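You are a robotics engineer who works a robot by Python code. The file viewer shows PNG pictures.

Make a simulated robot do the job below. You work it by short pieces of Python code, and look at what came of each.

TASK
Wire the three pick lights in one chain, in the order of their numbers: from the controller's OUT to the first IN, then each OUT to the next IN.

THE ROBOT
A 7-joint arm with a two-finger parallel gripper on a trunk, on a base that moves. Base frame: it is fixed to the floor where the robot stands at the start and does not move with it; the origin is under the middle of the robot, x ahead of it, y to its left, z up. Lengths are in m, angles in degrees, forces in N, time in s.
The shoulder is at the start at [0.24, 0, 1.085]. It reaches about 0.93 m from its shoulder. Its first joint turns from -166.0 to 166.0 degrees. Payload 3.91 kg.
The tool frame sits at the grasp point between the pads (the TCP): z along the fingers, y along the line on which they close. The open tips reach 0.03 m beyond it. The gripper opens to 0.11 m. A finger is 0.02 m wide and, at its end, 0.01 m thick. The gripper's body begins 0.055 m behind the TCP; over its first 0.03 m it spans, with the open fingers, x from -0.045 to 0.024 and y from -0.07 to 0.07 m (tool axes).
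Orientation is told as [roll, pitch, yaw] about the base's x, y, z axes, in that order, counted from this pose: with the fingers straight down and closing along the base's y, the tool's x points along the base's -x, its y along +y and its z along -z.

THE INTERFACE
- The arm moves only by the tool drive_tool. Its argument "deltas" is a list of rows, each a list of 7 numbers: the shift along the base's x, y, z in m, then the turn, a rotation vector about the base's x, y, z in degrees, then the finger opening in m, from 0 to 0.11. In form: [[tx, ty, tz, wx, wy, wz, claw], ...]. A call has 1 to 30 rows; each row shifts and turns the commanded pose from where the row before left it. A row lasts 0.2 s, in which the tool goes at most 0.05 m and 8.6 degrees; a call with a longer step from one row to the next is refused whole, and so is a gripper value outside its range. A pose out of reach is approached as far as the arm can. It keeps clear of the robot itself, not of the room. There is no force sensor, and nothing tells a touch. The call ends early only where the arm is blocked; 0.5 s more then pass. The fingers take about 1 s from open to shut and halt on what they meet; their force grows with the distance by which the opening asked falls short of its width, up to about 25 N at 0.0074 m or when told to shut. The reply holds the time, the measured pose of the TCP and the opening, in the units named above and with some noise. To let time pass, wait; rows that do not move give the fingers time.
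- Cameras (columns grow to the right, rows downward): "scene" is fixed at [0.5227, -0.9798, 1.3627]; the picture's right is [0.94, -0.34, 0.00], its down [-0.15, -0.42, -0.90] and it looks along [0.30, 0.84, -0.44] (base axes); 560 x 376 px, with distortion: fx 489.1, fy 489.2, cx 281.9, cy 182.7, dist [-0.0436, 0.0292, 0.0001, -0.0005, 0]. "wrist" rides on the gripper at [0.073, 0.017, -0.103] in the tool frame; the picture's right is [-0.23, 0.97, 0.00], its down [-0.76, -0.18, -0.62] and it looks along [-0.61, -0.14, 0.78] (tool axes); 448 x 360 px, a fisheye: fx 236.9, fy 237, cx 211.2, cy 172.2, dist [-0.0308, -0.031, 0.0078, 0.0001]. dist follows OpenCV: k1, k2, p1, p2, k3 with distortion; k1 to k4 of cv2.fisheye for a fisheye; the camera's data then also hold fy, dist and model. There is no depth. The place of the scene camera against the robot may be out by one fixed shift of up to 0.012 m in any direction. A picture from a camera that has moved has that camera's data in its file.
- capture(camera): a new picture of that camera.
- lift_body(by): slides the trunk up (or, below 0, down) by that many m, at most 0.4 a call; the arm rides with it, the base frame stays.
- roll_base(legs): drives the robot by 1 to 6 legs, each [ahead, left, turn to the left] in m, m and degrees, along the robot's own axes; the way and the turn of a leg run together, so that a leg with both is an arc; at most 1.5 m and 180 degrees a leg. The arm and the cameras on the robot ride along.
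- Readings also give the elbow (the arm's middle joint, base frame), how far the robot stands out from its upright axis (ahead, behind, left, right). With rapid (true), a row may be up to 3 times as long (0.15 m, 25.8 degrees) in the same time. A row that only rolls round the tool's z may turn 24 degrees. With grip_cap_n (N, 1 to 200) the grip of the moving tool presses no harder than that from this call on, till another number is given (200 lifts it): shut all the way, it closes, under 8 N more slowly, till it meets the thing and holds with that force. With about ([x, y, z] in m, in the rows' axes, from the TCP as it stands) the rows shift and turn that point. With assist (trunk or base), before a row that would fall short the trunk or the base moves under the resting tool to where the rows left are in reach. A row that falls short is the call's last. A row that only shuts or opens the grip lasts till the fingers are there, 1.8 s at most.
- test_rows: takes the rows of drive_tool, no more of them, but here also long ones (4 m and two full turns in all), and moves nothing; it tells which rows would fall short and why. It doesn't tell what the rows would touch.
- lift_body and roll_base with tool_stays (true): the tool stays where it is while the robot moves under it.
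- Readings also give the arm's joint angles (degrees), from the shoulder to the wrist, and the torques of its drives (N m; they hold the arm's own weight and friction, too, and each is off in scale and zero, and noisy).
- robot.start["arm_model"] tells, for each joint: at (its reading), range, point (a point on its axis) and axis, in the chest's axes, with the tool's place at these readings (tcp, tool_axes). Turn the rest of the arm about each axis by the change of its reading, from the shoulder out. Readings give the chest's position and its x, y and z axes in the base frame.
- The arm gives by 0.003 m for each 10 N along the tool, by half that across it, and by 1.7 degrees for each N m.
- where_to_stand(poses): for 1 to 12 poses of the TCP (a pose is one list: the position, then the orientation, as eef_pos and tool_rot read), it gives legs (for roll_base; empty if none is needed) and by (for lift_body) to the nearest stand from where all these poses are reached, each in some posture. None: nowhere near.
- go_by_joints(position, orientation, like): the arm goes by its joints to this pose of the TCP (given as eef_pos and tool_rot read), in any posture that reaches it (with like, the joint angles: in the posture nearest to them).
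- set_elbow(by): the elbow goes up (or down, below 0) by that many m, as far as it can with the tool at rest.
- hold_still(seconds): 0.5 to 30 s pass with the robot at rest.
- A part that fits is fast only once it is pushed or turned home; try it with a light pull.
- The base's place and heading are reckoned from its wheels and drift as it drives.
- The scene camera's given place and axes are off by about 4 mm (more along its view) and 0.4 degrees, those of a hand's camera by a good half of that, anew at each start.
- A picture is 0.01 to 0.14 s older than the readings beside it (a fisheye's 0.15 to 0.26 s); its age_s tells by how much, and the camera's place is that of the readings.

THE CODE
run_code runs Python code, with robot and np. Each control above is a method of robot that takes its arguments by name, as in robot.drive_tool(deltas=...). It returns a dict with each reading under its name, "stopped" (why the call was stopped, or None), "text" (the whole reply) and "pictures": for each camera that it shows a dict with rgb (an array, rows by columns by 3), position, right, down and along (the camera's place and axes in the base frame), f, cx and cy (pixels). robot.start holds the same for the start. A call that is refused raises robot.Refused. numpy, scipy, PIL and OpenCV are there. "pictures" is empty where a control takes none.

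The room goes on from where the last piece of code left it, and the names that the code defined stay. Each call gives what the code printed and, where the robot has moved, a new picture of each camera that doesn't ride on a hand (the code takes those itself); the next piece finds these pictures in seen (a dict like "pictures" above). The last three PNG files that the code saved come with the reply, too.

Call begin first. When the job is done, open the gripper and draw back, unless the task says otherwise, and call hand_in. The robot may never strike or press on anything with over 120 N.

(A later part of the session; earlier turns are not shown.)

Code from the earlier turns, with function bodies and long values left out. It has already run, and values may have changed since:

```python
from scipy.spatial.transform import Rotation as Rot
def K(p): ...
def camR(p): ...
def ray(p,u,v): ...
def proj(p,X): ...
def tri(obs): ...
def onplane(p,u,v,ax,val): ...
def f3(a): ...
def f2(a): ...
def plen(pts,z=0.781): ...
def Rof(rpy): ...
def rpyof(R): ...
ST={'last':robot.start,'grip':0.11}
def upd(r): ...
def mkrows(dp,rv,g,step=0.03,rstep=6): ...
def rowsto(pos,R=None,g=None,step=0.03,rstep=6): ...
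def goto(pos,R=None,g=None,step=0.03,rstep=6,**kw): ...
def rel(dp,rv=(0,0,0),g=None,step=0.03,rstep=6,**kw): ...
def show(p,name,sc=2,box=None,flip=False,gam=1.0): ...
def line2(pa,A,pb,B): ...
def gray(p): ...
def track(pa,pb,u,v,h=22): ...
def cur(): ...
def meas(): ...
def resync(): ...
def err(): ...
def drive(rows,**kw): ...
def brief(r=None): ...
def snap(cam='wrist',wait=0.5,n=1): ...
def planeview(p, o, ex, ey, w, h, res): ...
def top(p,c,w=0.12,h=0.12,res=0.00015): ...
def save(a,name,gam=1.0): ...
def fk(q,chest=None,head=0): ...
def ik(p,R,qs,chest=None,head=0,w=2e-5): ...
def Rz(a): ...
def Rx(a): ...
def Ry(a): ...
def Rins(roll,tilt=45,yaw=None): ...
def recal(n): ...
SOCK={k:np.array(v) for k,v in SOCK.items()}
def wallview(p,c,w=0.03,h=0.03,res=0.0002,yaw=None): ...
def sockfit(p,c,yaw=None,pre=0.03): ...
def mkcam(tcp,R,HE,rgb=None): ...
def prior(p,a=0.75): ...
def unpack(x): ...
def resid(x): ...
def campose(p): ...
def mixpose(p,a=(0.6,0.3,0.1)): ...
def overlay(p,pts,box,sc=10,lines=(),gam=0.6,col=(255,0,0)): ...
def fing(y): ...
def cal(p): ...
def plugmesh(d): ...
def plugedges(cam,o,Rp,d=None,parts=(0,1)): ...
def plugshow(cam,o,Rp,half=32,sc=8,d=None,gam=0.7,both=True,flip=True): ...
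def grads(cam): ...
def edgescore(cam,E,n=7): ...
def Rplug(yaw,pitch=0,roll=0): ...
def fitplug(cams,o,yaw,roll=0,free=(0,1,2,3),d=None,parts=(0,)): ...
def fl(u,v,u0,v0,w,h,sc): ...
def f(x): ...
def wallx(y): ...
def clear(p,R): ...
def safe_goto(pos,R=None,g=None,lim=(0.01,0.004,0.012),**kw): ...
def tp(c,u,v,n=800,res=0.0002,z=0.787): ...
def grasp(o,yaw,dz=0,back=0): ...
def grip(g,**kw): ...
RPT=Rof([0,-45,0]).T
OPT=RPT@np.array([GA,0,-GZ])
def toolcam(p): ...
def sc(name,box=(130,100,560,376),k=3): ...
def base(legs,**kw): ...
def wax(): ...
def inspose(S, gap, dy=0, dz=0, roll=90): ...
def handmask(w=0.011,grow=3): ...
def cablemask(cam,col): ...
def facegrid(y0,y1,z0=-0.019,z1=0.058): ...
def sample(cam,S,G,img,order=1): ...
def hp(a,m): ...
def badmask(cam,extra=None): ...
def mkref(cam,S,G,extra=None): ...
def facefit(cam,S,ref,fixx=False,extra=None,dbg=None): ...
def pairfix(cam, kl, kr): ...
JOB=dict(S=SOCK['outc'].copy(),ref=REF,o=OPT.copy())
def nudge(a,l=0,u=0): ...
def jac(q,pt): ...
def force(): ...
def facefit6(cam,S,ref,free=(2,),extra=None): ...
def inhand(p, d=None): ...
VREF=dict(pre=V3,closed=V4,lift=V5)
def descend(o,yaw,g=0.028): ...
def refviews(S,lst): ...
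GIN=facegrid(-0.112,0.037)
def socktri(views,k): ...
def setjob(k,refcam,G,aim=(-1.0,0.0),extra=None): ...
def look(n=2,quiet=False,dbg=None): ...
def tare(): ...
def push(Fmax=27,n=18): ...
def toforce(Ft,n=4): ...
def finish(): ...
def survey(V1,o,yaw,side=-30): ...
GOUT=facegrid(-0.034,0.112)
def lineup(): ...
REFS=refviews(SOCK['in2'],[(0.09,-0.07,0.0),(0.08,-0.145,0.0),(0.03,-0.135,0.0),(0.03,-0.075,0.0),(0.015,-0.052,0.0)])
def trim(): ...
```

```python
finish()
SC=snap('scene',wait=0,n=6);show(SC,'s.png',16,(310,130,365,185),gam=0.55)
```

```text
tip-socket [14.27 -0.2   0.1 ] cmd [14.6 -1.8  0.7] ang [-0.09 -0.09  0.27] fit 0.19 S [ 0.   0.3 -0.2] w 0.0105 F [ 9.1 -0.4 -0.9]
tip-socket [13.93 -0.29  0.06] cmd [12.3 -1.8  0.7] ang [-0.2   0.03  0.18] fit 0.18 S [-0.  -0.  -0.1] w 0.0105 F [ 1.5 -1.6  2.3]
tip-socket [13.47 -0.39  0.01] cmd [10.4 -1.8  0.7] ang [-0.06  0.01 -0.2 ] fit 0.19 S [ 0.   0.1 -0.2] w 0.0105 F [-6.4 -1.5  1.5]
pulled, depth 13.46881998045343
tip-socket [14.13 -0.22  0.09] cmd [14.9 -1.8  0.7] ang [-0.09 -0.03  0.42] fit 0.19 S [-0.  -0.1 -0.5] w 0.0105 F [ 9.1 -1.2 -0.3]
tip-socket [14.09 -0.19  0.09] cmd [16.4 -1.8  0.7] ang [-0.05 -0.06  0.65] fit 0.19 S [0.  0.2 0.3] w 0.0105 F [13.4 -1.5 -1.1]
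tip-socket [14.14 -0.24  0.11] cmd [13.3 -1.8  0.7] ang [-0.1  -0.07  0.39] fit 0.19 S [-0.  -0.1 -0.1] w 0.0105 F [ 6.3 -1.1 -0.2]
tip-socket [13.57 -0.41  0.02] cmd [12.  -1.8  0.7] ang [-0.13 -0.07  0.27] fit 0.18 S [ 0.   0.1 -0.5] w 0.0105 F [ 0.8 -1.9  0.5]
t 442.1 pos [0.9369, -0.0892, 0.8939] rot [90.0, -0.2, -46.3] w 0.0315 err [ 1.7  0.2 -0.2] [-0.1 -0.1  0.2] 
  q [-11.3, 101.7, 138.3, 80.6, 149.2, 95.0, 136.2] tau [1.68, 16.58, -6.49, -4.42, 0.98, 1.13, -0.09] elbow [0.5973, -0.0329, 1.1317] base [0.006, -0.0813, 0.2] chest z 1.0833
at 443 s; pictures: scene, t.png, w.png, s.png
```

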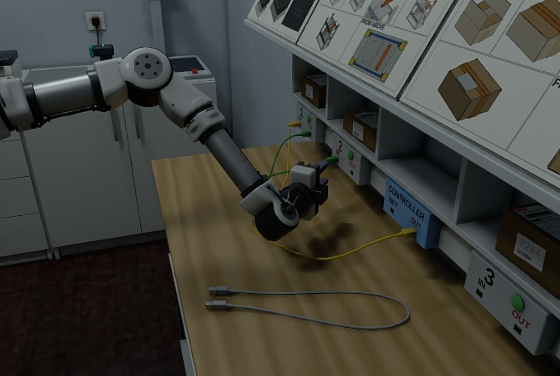

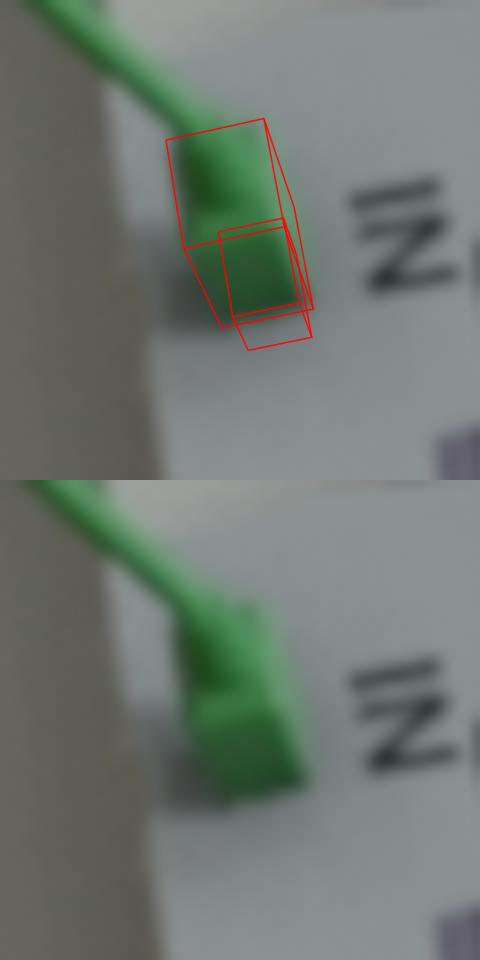

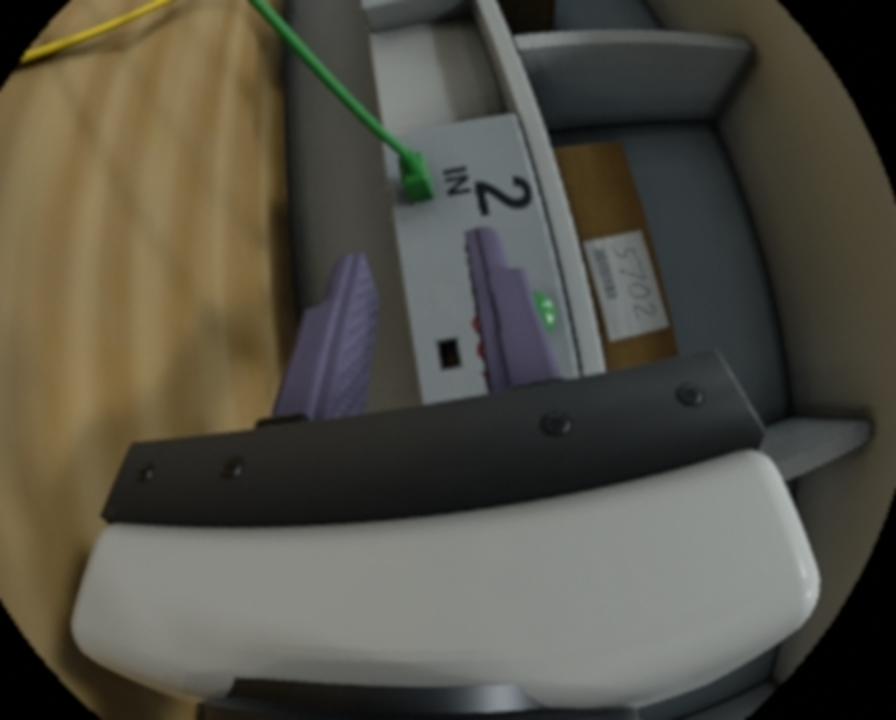

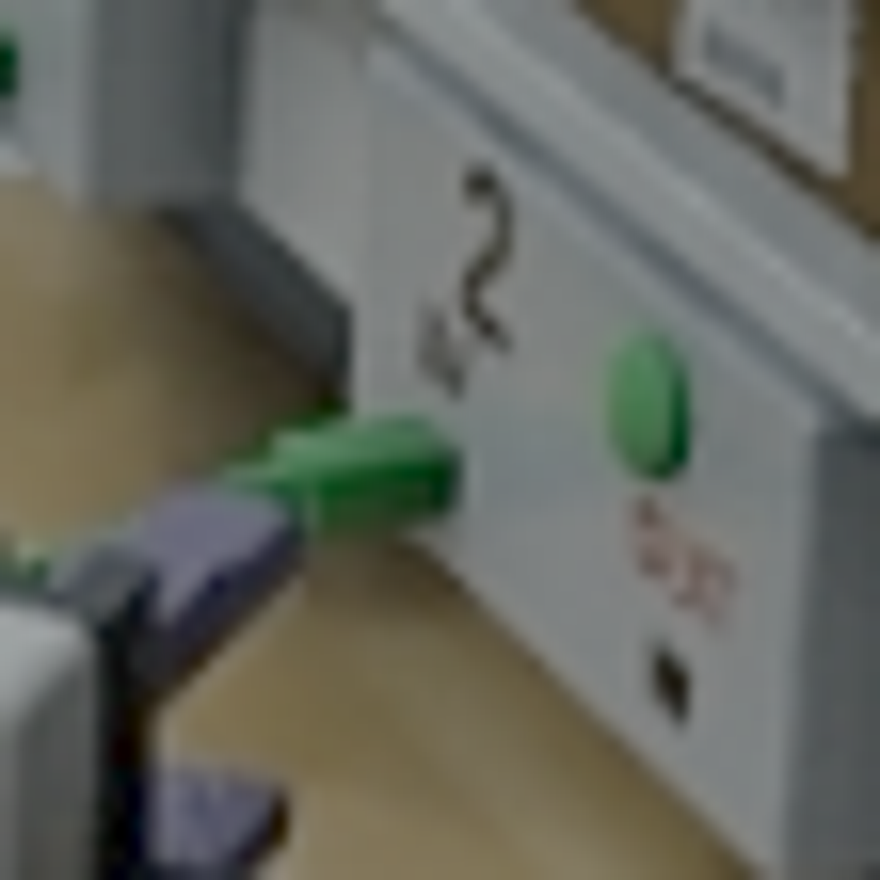

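```python
safe_goto([0.915,-0.11,0.96],Rins(90),step=0.015)
safe_goto([0.80,-0.15,0.98],Rins(20),step=0.02)
safe_goto([0.72,-0.22,0.95],[0,-15,30],g=0.09);brief()
qs=np.array(ST['last']['joint angles'])
pg,Rg=grasp(np.array([0.657,-0.265,0.787]),160)
for ch in ([0.145,-0.08,1.085],[0.145,-0.3,1.085],[0.145,-0.42,1.085],[0.245,-0.42,1.085],[0.145,-0.3,1.15]):
    q=qs.copy()
    for yw,tl in((30,15),(80,15),(120,15),(160,15),(160,30),(160,45)):
        q,e=ik(pg+[0,0,0.0],Rof([0,-tl,yw]),q,ch)
    print(ch,q.round(0),round(e,4),fk(q,ch)[2][3])
print(robot.where_to_stand(poses=[list(pg)+[0,-45,160]])['text'])
def testpath(ways):
    p,R=cur();rows=[]
    for p2,R2 in ways:
        R2=np.array(R2,float);R2=Rof(R2) if R2.shape==(3,) else R2
        rv=Rot.from_matrix(R2@R.T).as_rotvec(degrees=True);rows+=[list(map(float,np.r_[(np.array(p2)-p)/4,rv/4,ST['grip']]))]*4;p,R=np.array(p2),R2
    return robot.test_rows(deltas=rows)['text']
print(testpath([([0.67,-0.27,0.88],[0,-15,100]),([0.66,-0.27,0.86],[0,-15,160]),(pg+[0,0,0.025],Rg),(pg,Rg)]))
```

```text
t 449.0 pos [0.7214, -0.2196, 0.95] rot [-0.1, -15.0, 30.2] w 0.0895 err [1.4 0.4 0. ] [-0.1 -0.   0.2] 
  q [-34.6, 95.5, 84.7, 111.1, 97.4, 97.1, 74.4] tau [1.31, 12.47, -11.26, -1.16, 0.32, 0.08, -0.17] elbow [0.5597, 0.0973, 1.1246] base [0.006, -0.0813, 0.2] chest z 1.0885
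[0.145, -0.08, 1.085] [-10.  83. 101.  67.  64. 113. -40.] 0.0 [ 0.6021 -0.05    1.0363]
[0.145, -0.3, 1.085] [-37.  89. 108.  81.  70. 113. -25.] 0.0 [ 0.5528 -0.1111  1.066 ]
[0.145, -0.42, 1.085] [-47.  92. 112.  79.  76. 113. -11.] 0.0 [ 0.5159 -0.1804  1.0812]
[0.245, -0.42, 1.085] [-61.  90. 109. 103.  77. 113. -23.] 0.0 [ 0.5481 -0.121   1.0728]
[0.145, -0.3, 1.15] [-36.  79. 107.  76.  79. 113. -24.] 0.0 [ 0.5492 -0.1199  1.0736]
legs: [[0.075, 0.0, 0.0]]
by: 0.0
every row is in reach
at 449 s; pictures: scene
```

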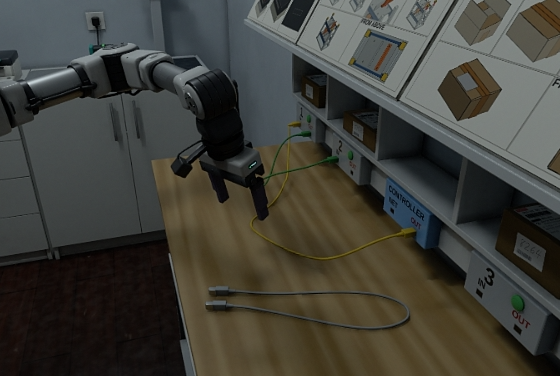

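```python
safe_goto([0.67,-0.27,0.89],[0,-15,100])
safe_goto([0.655,-0.272,0.853],[0,-15,160]);brief()
V1=cal(snap(n=3));save(top(V1,[0.66,-0.28,0.794],0.16,0.16,0.0002),'a.png',0.8);show(V1,'w.png',2,flip=True)
```

```text
t 454.2 pos [0.6563, -0.2703, 0.8526] rot [0.1, -15.1, 160.2] w 0.0895 err [ 1.3  1.7 -0.4] [-0.1  0.1  0.2] 
  q [-25.9, 94.0, 98.3, 102.0, 75.4, 89.7, -54.5] tau [1.59, 12.58, -10.86, -1.37, -0.28, 0.15, -0.06] elbow [0.5801, 0.0485, 1.1066] base [0.006, -0.0813, 0.2] chest z 1.0858
at 455 s; pictures: scene, a.png, w.png
```

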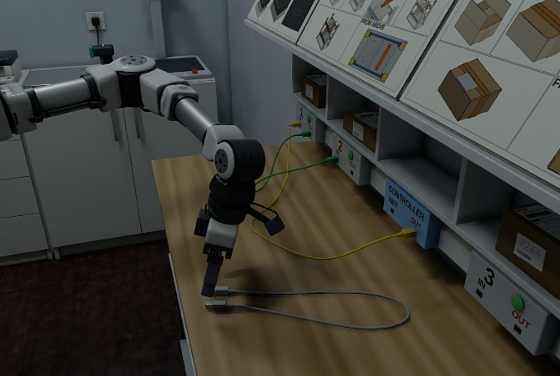

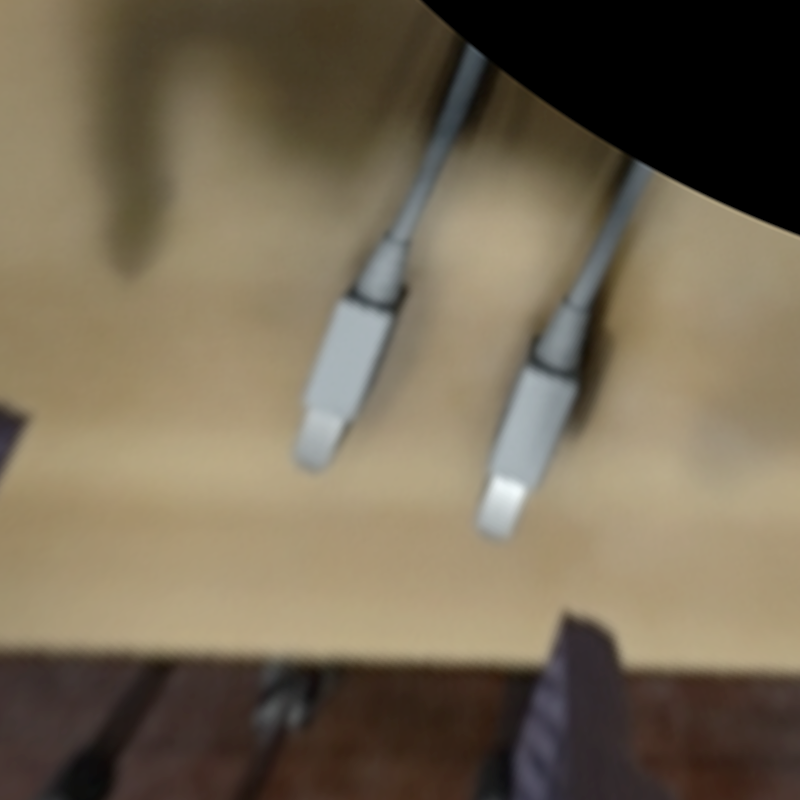

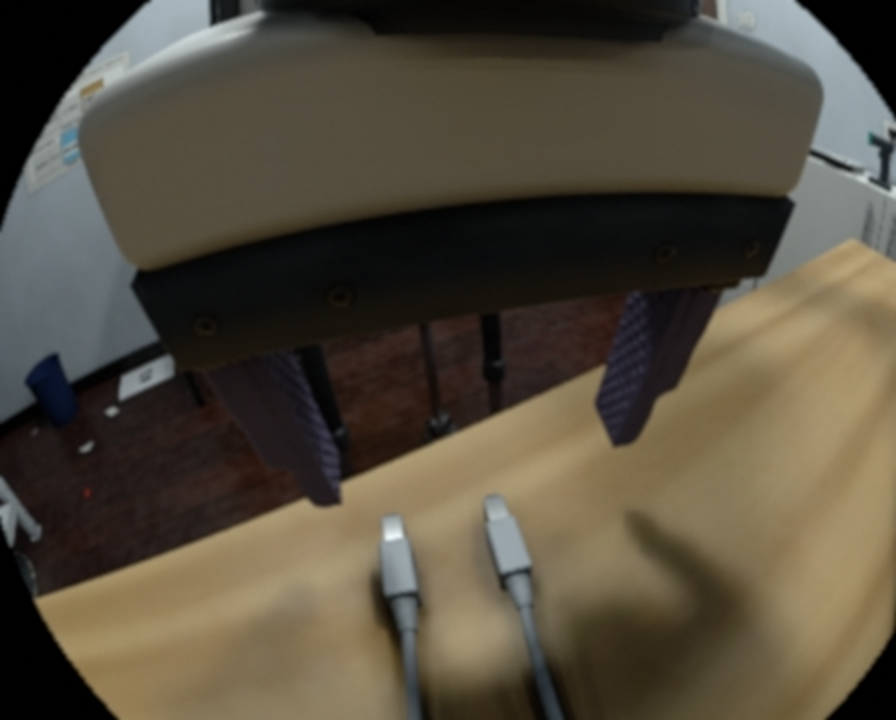

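```python
rA,V2=survey(V1,tp([0.66,-0.28],330,414),160)
rB=fitplug([V1,V2],tp([0.66,-0.28],514,484),162);print('B',rB)
assert rA[3]==0
oA=np.r_[rA[0][:2],0.787];yA=rA[1]
recal(5)
V3=descend(oA,yA)
save([plugshow(toolcam(v),OPT,RPT,30,8) for v in (VREF['pre'],V3)],'a.png')
```

```text
one view (array([ 0.6576, -0.2654,  0.787 ]), np.float64(159.3502736651682), np.float64(0.0), np.float64(0.0), np.float64(146.5171499870065))
t 456.6 pos [0.6711, -0.2789, 0.834] rot [0.3, -39.9, 129.4] w 0.0697 err [0.8 1.9 0. ] [-0.2  0.1  0.2] 
  q [-4.9, 99.2, 116.0, 79.3, 62.7, 104.8, -17.5] tau [1.47, 15.07, -9.45, -2.53, -0.09, 0.77, -0.17] elbow [0.6017, -0.082, 1.1267] base [0.006, -0.0813, 0.2] chest z 1.084
side (array([ 0.6571, -0.265 ,  0.7859]), np.float64(159.17856439036032), np.float64(0.0), np.float64(0.0), np.float64(282.7501954600376))
flat (array([ 0.657 , -0.2638,  0.7865]), np.float64(160.3121020345924), np.float64(0.0), np.float64(90.0), np.float64(227.6630181354657))
free (array([ 0.6564, -0.2638,  0.7861]), np.float64(160.43331254920156), np.float64(-2.80131731590899), np.float64(-7.519487218214655), np.float64(295.50903951932816))
B (array([ 0.6432, -0.303 ,  0.7861]), np.float64(161.53677380043817), np.float64(0.0), np.float64(0.0), np.float64(239.84364416743682))
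recal [ 1.005   1.6062  0.46   -0.0659  0.0379  0.2115]
t 460.4 pos [0.6837, -0.2776, 0.8102] rot [-0.1, -44.8, 159.0] w 0.0281 err [-2.2 -1.7  0.7] [-0.  -0.2 -0.2] 
  q [-6.6, 93.1, 116.3, 67.1, 51.0, 104.7, -33.7] tau [1.51, 16.07, -8.63, -2.89, -0.39, 0.95, -0.07] elbow [0.6077, -0.0705, 1.0883] base [0.006, -0.0813, 0.2] chest z 1.084
tcp [ 0.6837 -0.2773  0.8102] cmd [ 0.6859 -0.2759  0.8095] in hand (array([ 0.  , -2.84, -1.78]), np.float64(148.9))
at 461 s; pictures: scene, t.png, a.png
```

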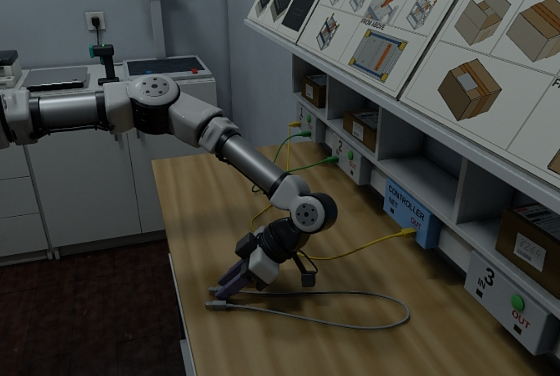

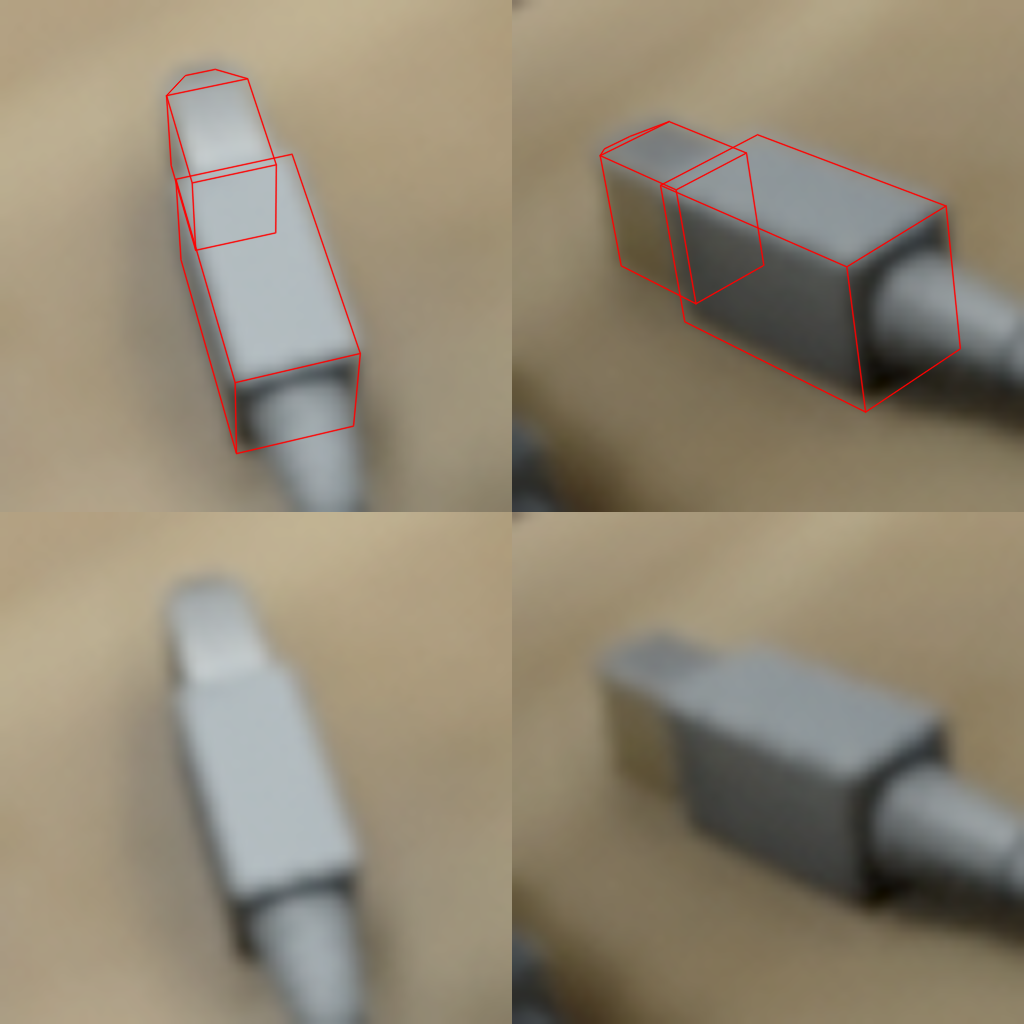

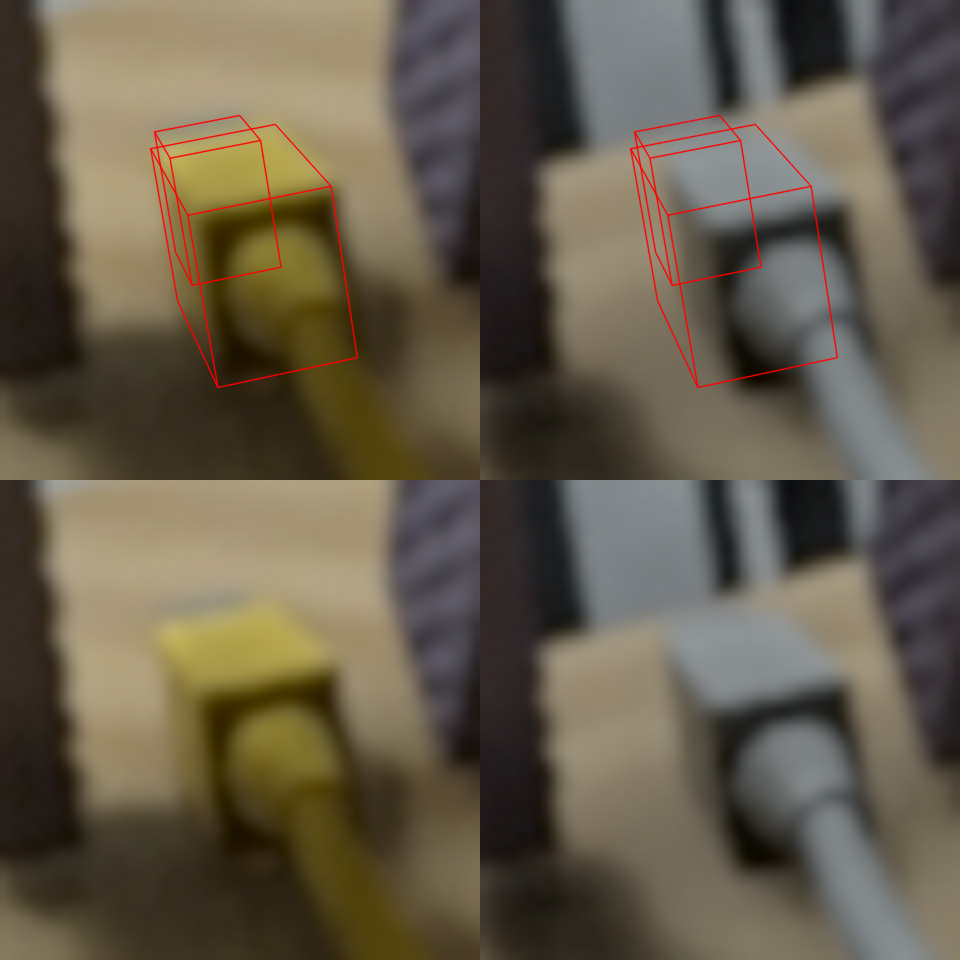

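```python
rel(np.array([2.4,2.0,-1.2])/1000);V3=cal(snap(n=3));print(V3['tcp'],inhand(V3));brief()
save([plugshow(toolcam(v),OPT,RPT,30,8) for v in (VREF['pre'],V3)],'a.png')
```

```text
[ 0.6856 -0.2763  0.8085] (array([ 0.  , -0.21,  0.97]), np.float64(157.4))
t 462.0 pos [0.6856, -0.2769, 0.809] rot [-0.1, -44.8, 159.0] w 0.0281 err [-2.7 -3.   0.7] [-0.  -0.2 -0.2] 
  q [-6.6, 92.9, 116.5, 66.5, 51.2, 104.8, -33.2] tau [0.95, 16.72, -8.64, -2.2, -0.46, 0.79, -0.11] elbow [0.608, -0.0647, 1.0851] base [0.006, -0.0813, 0.2] chest z 1.084
at 462 s; pictures: scene, a.png
```

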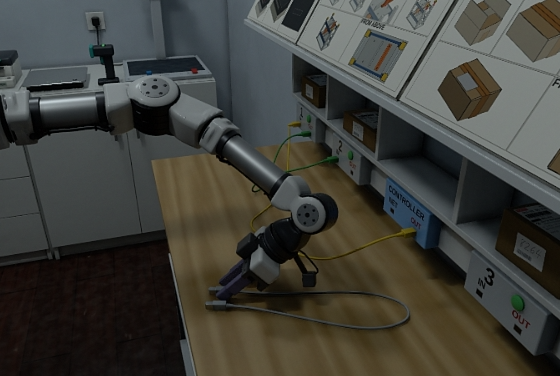

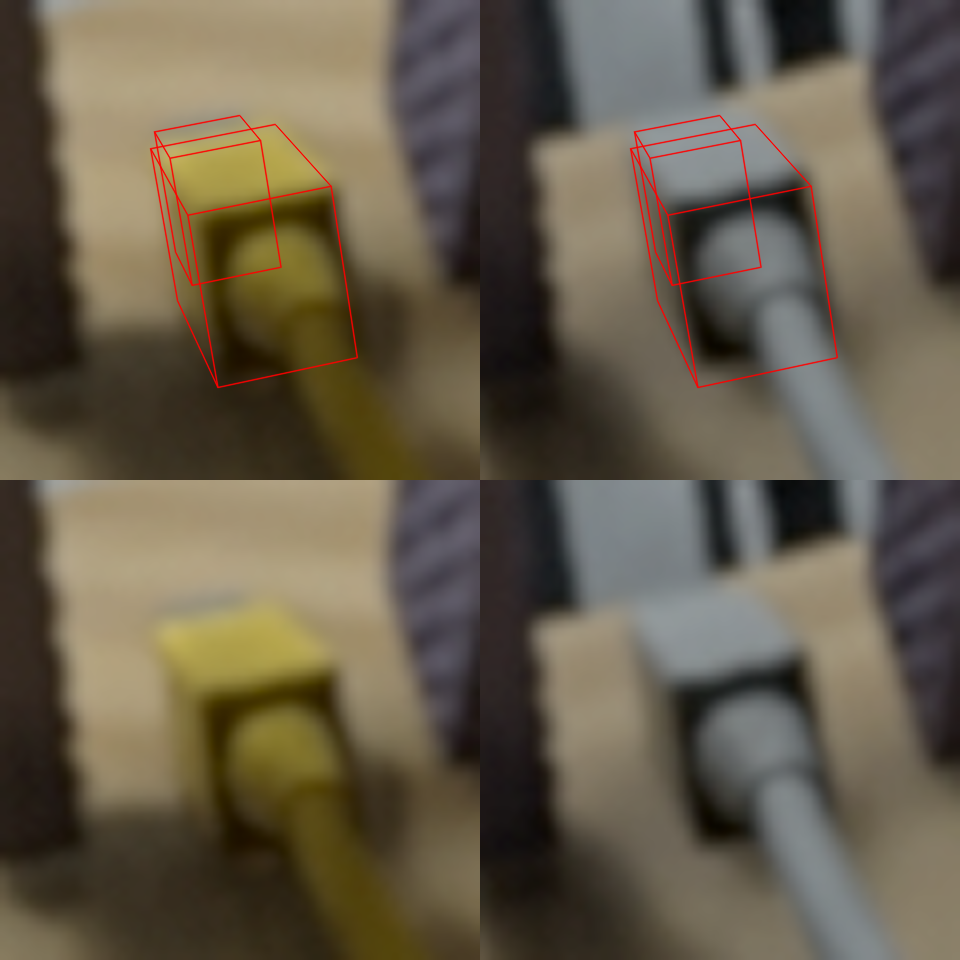

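```python
grip(0.016);grip(0.0);brief();V4=cal(snap(n=2));print(inhand(V4))
rel([0,0,0.04],step=0.01);V5=cal(snap(n=3));print(inhand(V5))
safe_goto([0.70,-0.25,0.93],[0,-40,125],step=0.015)
safe_goto([0.74,-0.19,0.96],[0,-40,70],step=0.015)
sc('a.png')
safe_goto([0.82,-0.15,0.96],Rins(0),step=0.015);brief()
sc('b.png')
```

```text
t 463.4 pos [0.6856, -0.2769, 0.809] rot [-0.1, -44.8, 159.0] w 0.0104 err [-2.7 -3.   0.7] [-0.  -0.2 -0.2] 
  q [-6.6, 92.9, 116.5, 66.5, 51.2, 104.8, -33.2] tau [1.28, 16.29, -8.64, -2.19, -0.42, 0.84, -0.11] elbow [0.608, -0.0647, 1.0851] base [0.006, -0.0813, 0.2] chest z 1.084
(array([0.  , 0.13, 0.76]), np.float64(79.9))
(array([ 0.  , -3.1 ,  1.05]), np.float64(94.1))
t 472.4 pos [0.8198, -0.1502, 0.9602] rot [0.0, -45.0, -1.8] w 0.0104 err [-0.2 -0.2  0.2] [-0.  -0.  -0.3] 
  q [-49.1, 106.2, 97.1, 117.2, 124.4, 61.9, 99.3] tau [1.43, 11.76, -11.83, -2.78, 0.84, -0.22, -0.15] elbow [0.4956, 0.1626, 1.1844] base [0.006, -0.0813, 0.2] chest z 1.0859
at 472 s; pictures: scene, a.png, b.png
```

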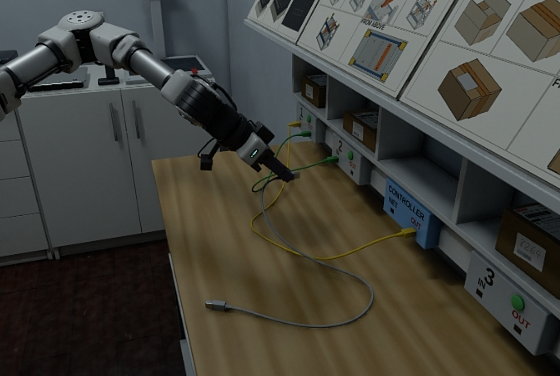

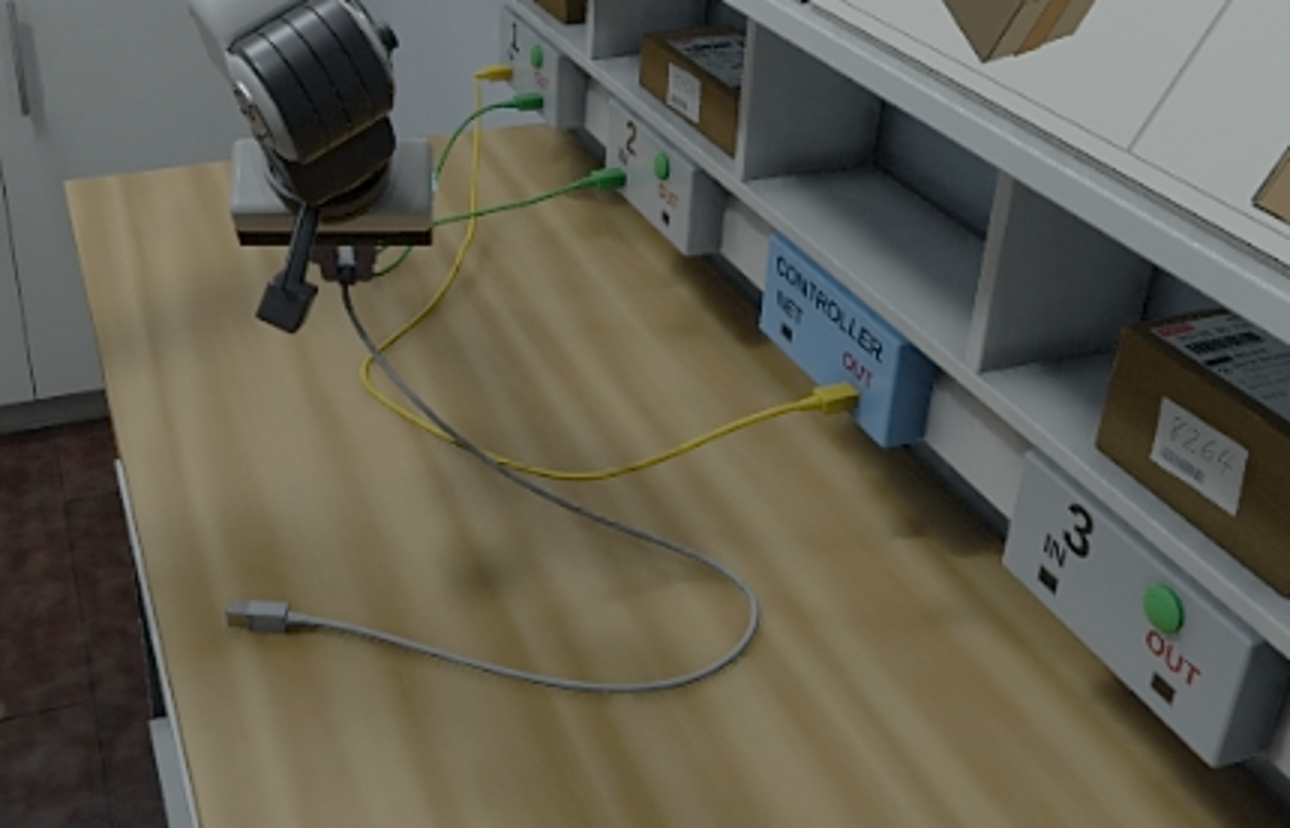

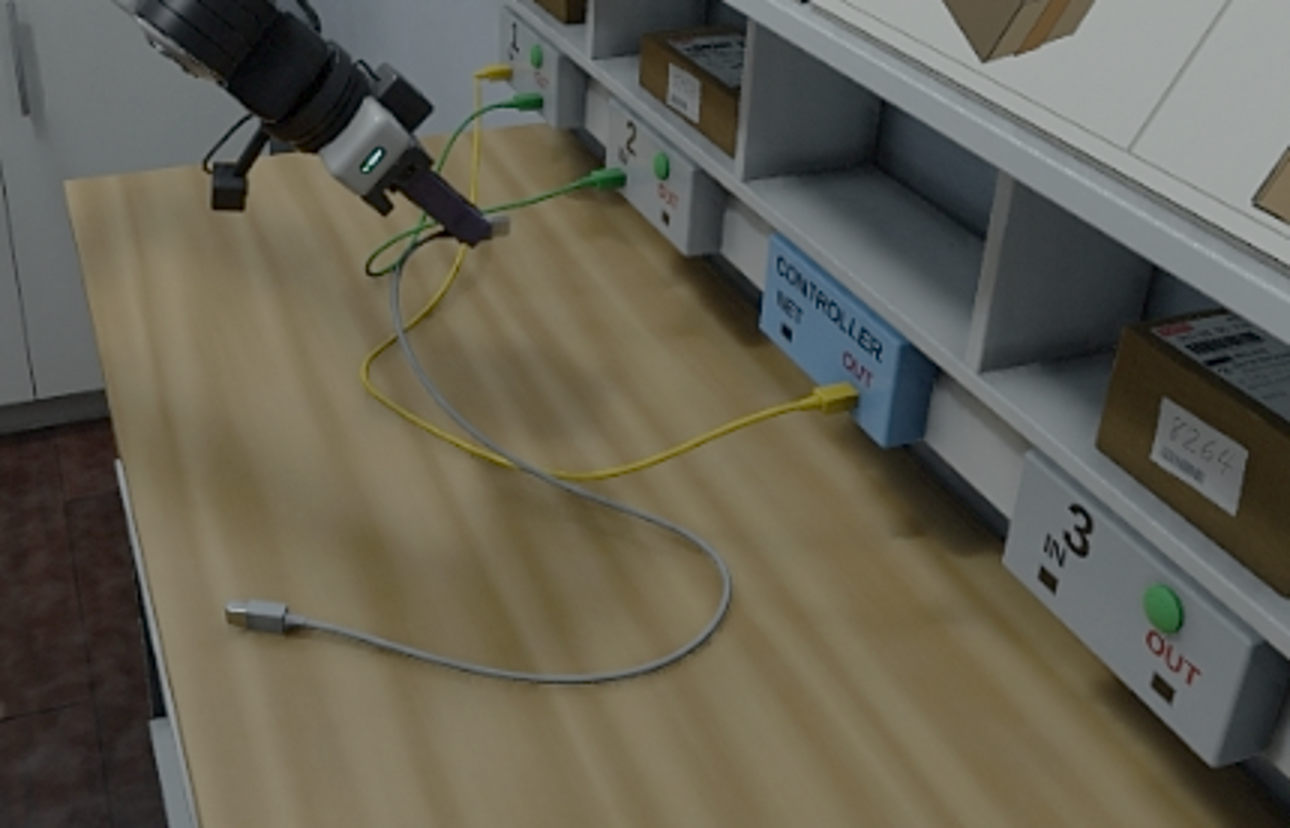

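```python
safe_goto([0.88,-0.15,0.93],Rins(80),step=0.015)
REFS=refviews(SOCK['out2'],[(0.06,-0.055,0.003),(0.025,-0.055,0.002),(0.012,-0.047,0.0)]);brief()
a=socktri(REFS,'out2')
show(REFS[-1],'w.png',2)
save([plugshow(toolcam(v),OPT,RPT,30,8) for v in (V4,V5,REFS[-1])],'t.png')
```

```text
t 479.6 pos [0.9541, -0.1631, 0.8944] rot [89.7, 0.3, -46.5] w 0.0103 err [-0.5 -0.7  0.8] [0.  0.4 0.1] 
  q [-0.5, 99.6, 140.2, 69.5, 142.8, 93.5, 139.5] tau [1.12, 18.27, -5.77, -5.08, 1.07, 1.08, -0.04] elbow [0.6033, -0.0989, 1.1139] base [0.006, -0.0813, 0.2] chest z 1.0805
  out2 0 [ 1.013  -0.0952  0.8939] [211.9 103.5] 0.018
  out2 1 [ 1.013  -0.0948  0.8941] [207.3  88. ] 0.018
  out2 2 [ 1.013  -0.0947  0.8941] [208.1  91.1] 0.02
out2 [ 1.0076 -0.0973  0.8946] [0.0002, 0.0001, 0.0001]
at 480 s; pictures: scene, w.png, t.png
```

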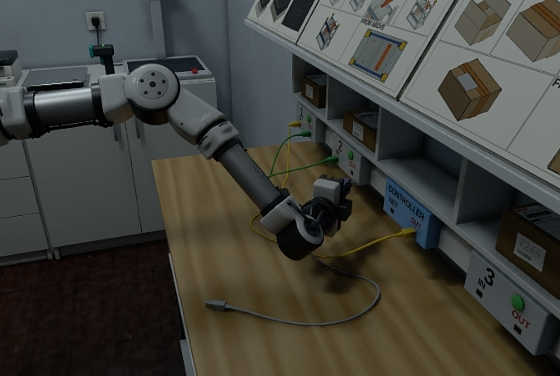

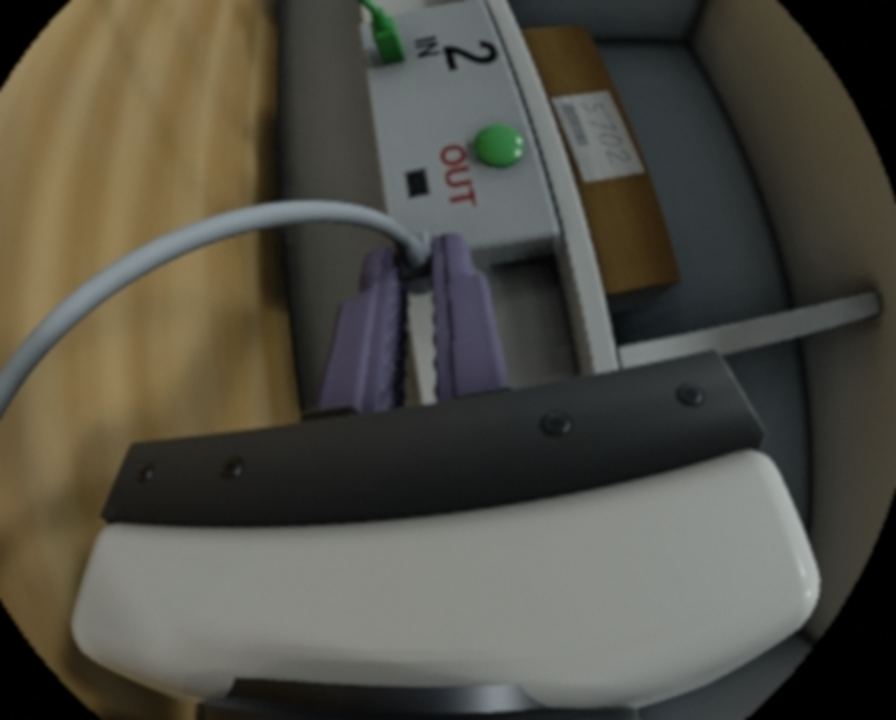

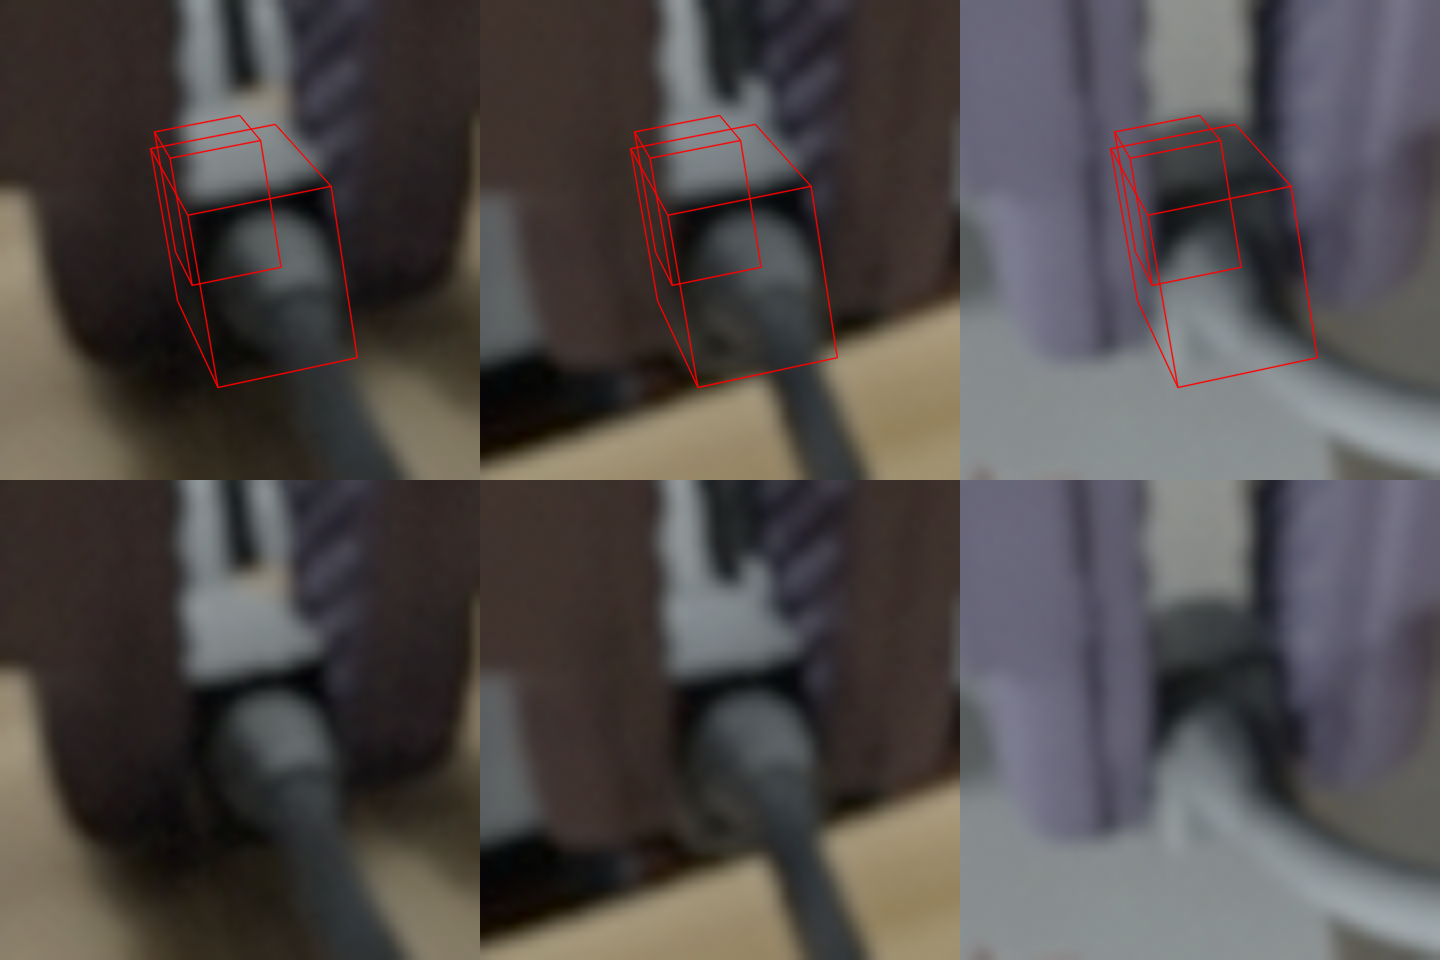

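```python
SOCK['out2']=np.array([1.013,-0.0948,0.894])
ex=np.zeros((360,448),np.uint8);ex[94:135,:208]=1
recal(4)
setjob('out2',REFS[-1],GOUT,aim=(0.6,0.0),extra=ex);lineup();trim()
assert np.abs(JOB['e'][1:]-JOB['aim']).max()<1.1
print(push(25))
save([plugshow(toolcam(v),OPT,RPT,30,8) for v in (REFS[-1],JOB['cam'])],'t.png')
```

```text
recal [-0.2529 -1.7293  0.75    0.0019  0.3437  0.0599]
tip-socket [-10.35   0.39  -1.05] cmd [-9.   0.6  0. ] ang [-0.17 -0.2  -0.06] fit 0.19 S [0.  1.2 0.2] w 0.0103 F [0. 0. 0.]
tip-socket [-8.24  0.77  0.29] cmd [-7.3  0.8  1.1] ang [-0.21 -0.08  0.02] fit 0.18 S [ 0.1  1.9 -0.3] w 0.0103 F [0. 0. 0.]
tip-socket [-6.22  0.72  0.38] cmd [-5.6  0.7  0.9] ang [-0.28 -0.08  0.09] fit 0.17 S [0.  1.2 0. ] w 0.0103 F [0. 0. 0.]
tip-socket [-4.38  0.69  1.02] cmd [-3.9  0.7  0.8] ang [-0.29 -0.09  0.02] fit 0.18 S [0.  0.9 0.3] w 0.0103 F [0. 0. 0.]
tip-socket [-4.38  0.74  0.98] cmd [-3.9  0.7  0.4] ang [-0.29 -0.09  0.02] fit 0.19 S [0.  0.9 0.3] w 0.0103 F [-0.3 -0.2 -0.1]
tip-socket [-4.32  0.75  0.01] cmd [-3.9  0.7 -0. ] ang [-0.37 -0.07 -0.05] fit 0.18 S [ 0.   0.1 -0.1] w 0.0103 F [-0.2 -0.1  0. ]
tip-socket [-3.45 -0.5  -0.29] cmd [-1.9  0.7 -0. ] ang [-0.27 -0.06  0.01] fit 0.2 S [ 0.   1.6 -0.6] w 0.0103 F [0.1 0.2 0.1]
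tip-socket [-0.62  1.07 -0.09] cmd [ 0.1  0.7 -0. ] ang [-0.25 -0.08 -0.  ] fit 0.18 S [ 0.   0.5 -0.3] w 0.0103 F [ 0.1 -0.1 -0. ]
tip-socket [ 1.86  1.59 -0.22] cmd [ 2.1  0.7 -0. ] ang [-0.26 -0.04 -0.04] fit 0.18 S [ 0.   0.5 -0.1] w 0.0103 F [ 0.1 -0.1 -0. ]
tip-socket [2.76 0.99 0.04] cmd [ 4.1  0.7 -0. ] ang [-0.39  0.08  0.08] fit 0.18 S [0.  0.5 0.2] w 0.0103 F [ 2.8 -0.8  2.1]
tip-socket [ 4.17  1.06 -0.05] cmd [ 6.1  0.7 -0.3] ang [-0.24 -0.05  0.13] fit 0.19 S [ 0.   0.1 -0. ] w 0.0103 F [ 5.3 -0.   1.1]
tip-socket [ 5.92  0.84 -0.16] cmd [ 8.1  0.7 -0.5] ang [-0.15  0.01  0.19] fit 0.2 S [ 0.   1.3 -0.8] w 0.0103 F [ 4.4 -0.9  0.9]
tip-socket [8.76 1.27 0.11] cmd [10.1  0.7 -0.7] ang [-0.17 -0.21  0.51] fit 0.2 S [ 0.   0.  -0.2] w 0.0103 F [11.8 -0.8 -1.4]
tip-socket [9.46 1.13 0.17] cmd [12.1  0.7 -0.7] ang [-0.28 -0.26  0.61] fit 0.19 S [-0.  -0.4 -0.7] w 0.0103 F [15.1 -1.6 -1.8]
tip-socket [10.26  1.37  0.15] cmd [14.1  0.9 -0.7] ang [-0.2  -0.11  0.83] fit 0.21 S [-0.  -0.4 -0.9] w 0.0103 F [18.1 -1.7 -2. ]
tip-socket [13.57  1.41  0.15] cmd [15.6  1.1 -0.7] ang [-0.26 -0.11  0.52] fit 0.21 S [ 0.   0.  -0.7] w 0.0103 F [13.7 -0.4 -1.5]
tip-socket [13.54  1.07  0.05] cmd [17.6  1.1 -0.7] ang [-0.2  -0.32  0.52] fit 0.19 S [ 0.   0.9 -0.6] w 0.0103 F [17.9 -0.1 -3.3]
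tip-socket [13.25  0.91  0.05] cmd [19.1  1.1 -0.5] ang [-0.28 -0.14  0.67] fit 0.18 S [ 0.   0.4 -0.8] w 0.0103 F [23.7 -0.7 -2.4]
tip-socket [13.9   1.43  0.04] cmd [20.6  1.1 -0.5] ang [-0.15 -0.16  0.86] fit 0.21 S [-0.  -0.1 -0.9] w 0.0103 F [27.4 -1.4 -2.7]
True
at 502 s; pictures: scene, d.png, t.png
```

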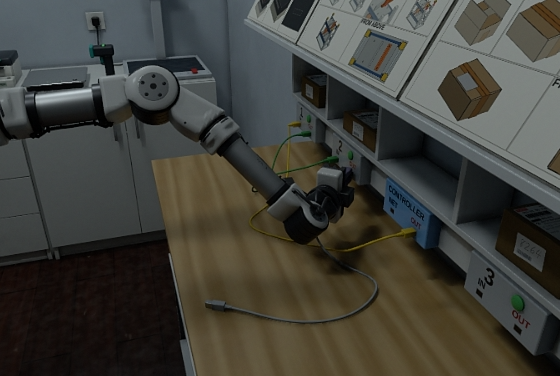

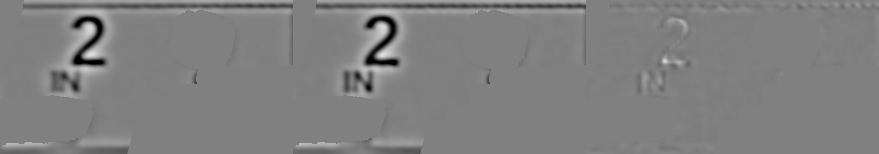

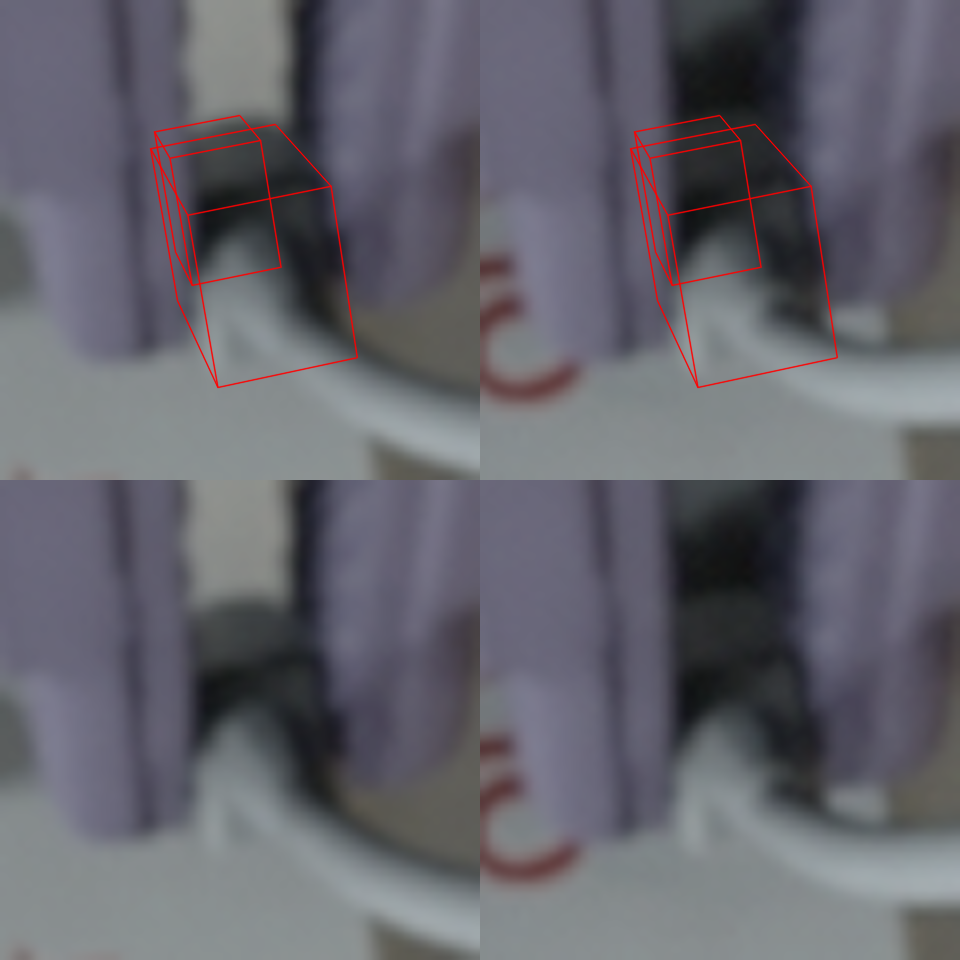

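```python
finish()
SC=snap('scene',wait=0,n=6);show(SC,'s.png',16,(315,135,370,190),gam=0.55)
```

```text
tip-socket [13.13  0.82 -0.02] cmd [16.1  1.1 -0.5] ang [-0.31  0.04  0.32] fit 0.19 S [ 0.   0.2 -0.8] w 0.0103 F [10.7 -1.9  0.6]
tip-socket [12.54  0.34 -0.12] cmd [13.4  1.1 -0.5] ang [-0.3   0.05  0.16] fit 0.2 S [ 0.   1.2 -0.5] w 0.0103 F [ 2.3 -2.2  1. ]
tip-socket [12.94  0.67 -0.13] cmd [12.8  1.1 -0.5] ang [-0.21  0.06 -0.02] fit 0.2 S [ 0.   0.7 -0.7] w 0.0103 F [-1.9 -1.5  1.6]
tip-socket [12.46  0.27 -0.17] cmd [11.8  1.1 -0.5] ang [-0.2  -0.11 -0.  ] fit 0.2 S [ 0.   0.9 -0.1] w 0.0103 F [-1.8 -1.3 -0.1]
tip-socket [12.76  0.45 -0.11] cmd [10.8  1.1 -0.5] ang [-0.24 -0.09 -0.2 ] fit 0.19 S [ 0.   1.  -0.3] w 0.0103 F [-6.1 -1.1  1.9]
pulled, depth 12.757326127179065
tip-socket [13.66  1.2  -0.09] cmd [15.3  1.1 -0.5] ang [-0.12 -0.05  0.23] fit 0.23 S [-0.  -0.1 -0.5] w 0.0103 F [10.4 -0.6  0.3]
tip-socket [13.15  0.76 -0.09] cmd [16.4  1.1 -0.5] ang [-0.22  0.02  0.54] fit 0.2 S [ 0.   0.2 -0.5] w 0.0103 F [14.5 -0.9 -0.1]
tip-socket [12.97  0.58 -0.02] cmd [13.   1.1 -0.5] ang [-0.31 -0.08  0.01] fit 0.19 S [ 0.   0.8 -0.6] w 0.0103 F [ 1.4 -0.5  0.3]
t 515.1 pos [0.9321, -0.166, 0.8921] rot [89.8, -0.2, -46.4] w 0.0315 err [-2.1  0.5 -1.4] [-0.3  0.   0.1] 
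  q [-1.1, 100.7, 140.0, 74.6, 142.6, 96.8, 136.8] tau [1.64, 17.28, -5.91, -4.87, 1.0, 1.14, -0.13] elbow [0.6023, -0.0925, 1.1261] base [0.006, -0.0813, 0.2] chest z 1.0843
at 516 s; pictures: scene, t.png, w.png, s.png
```

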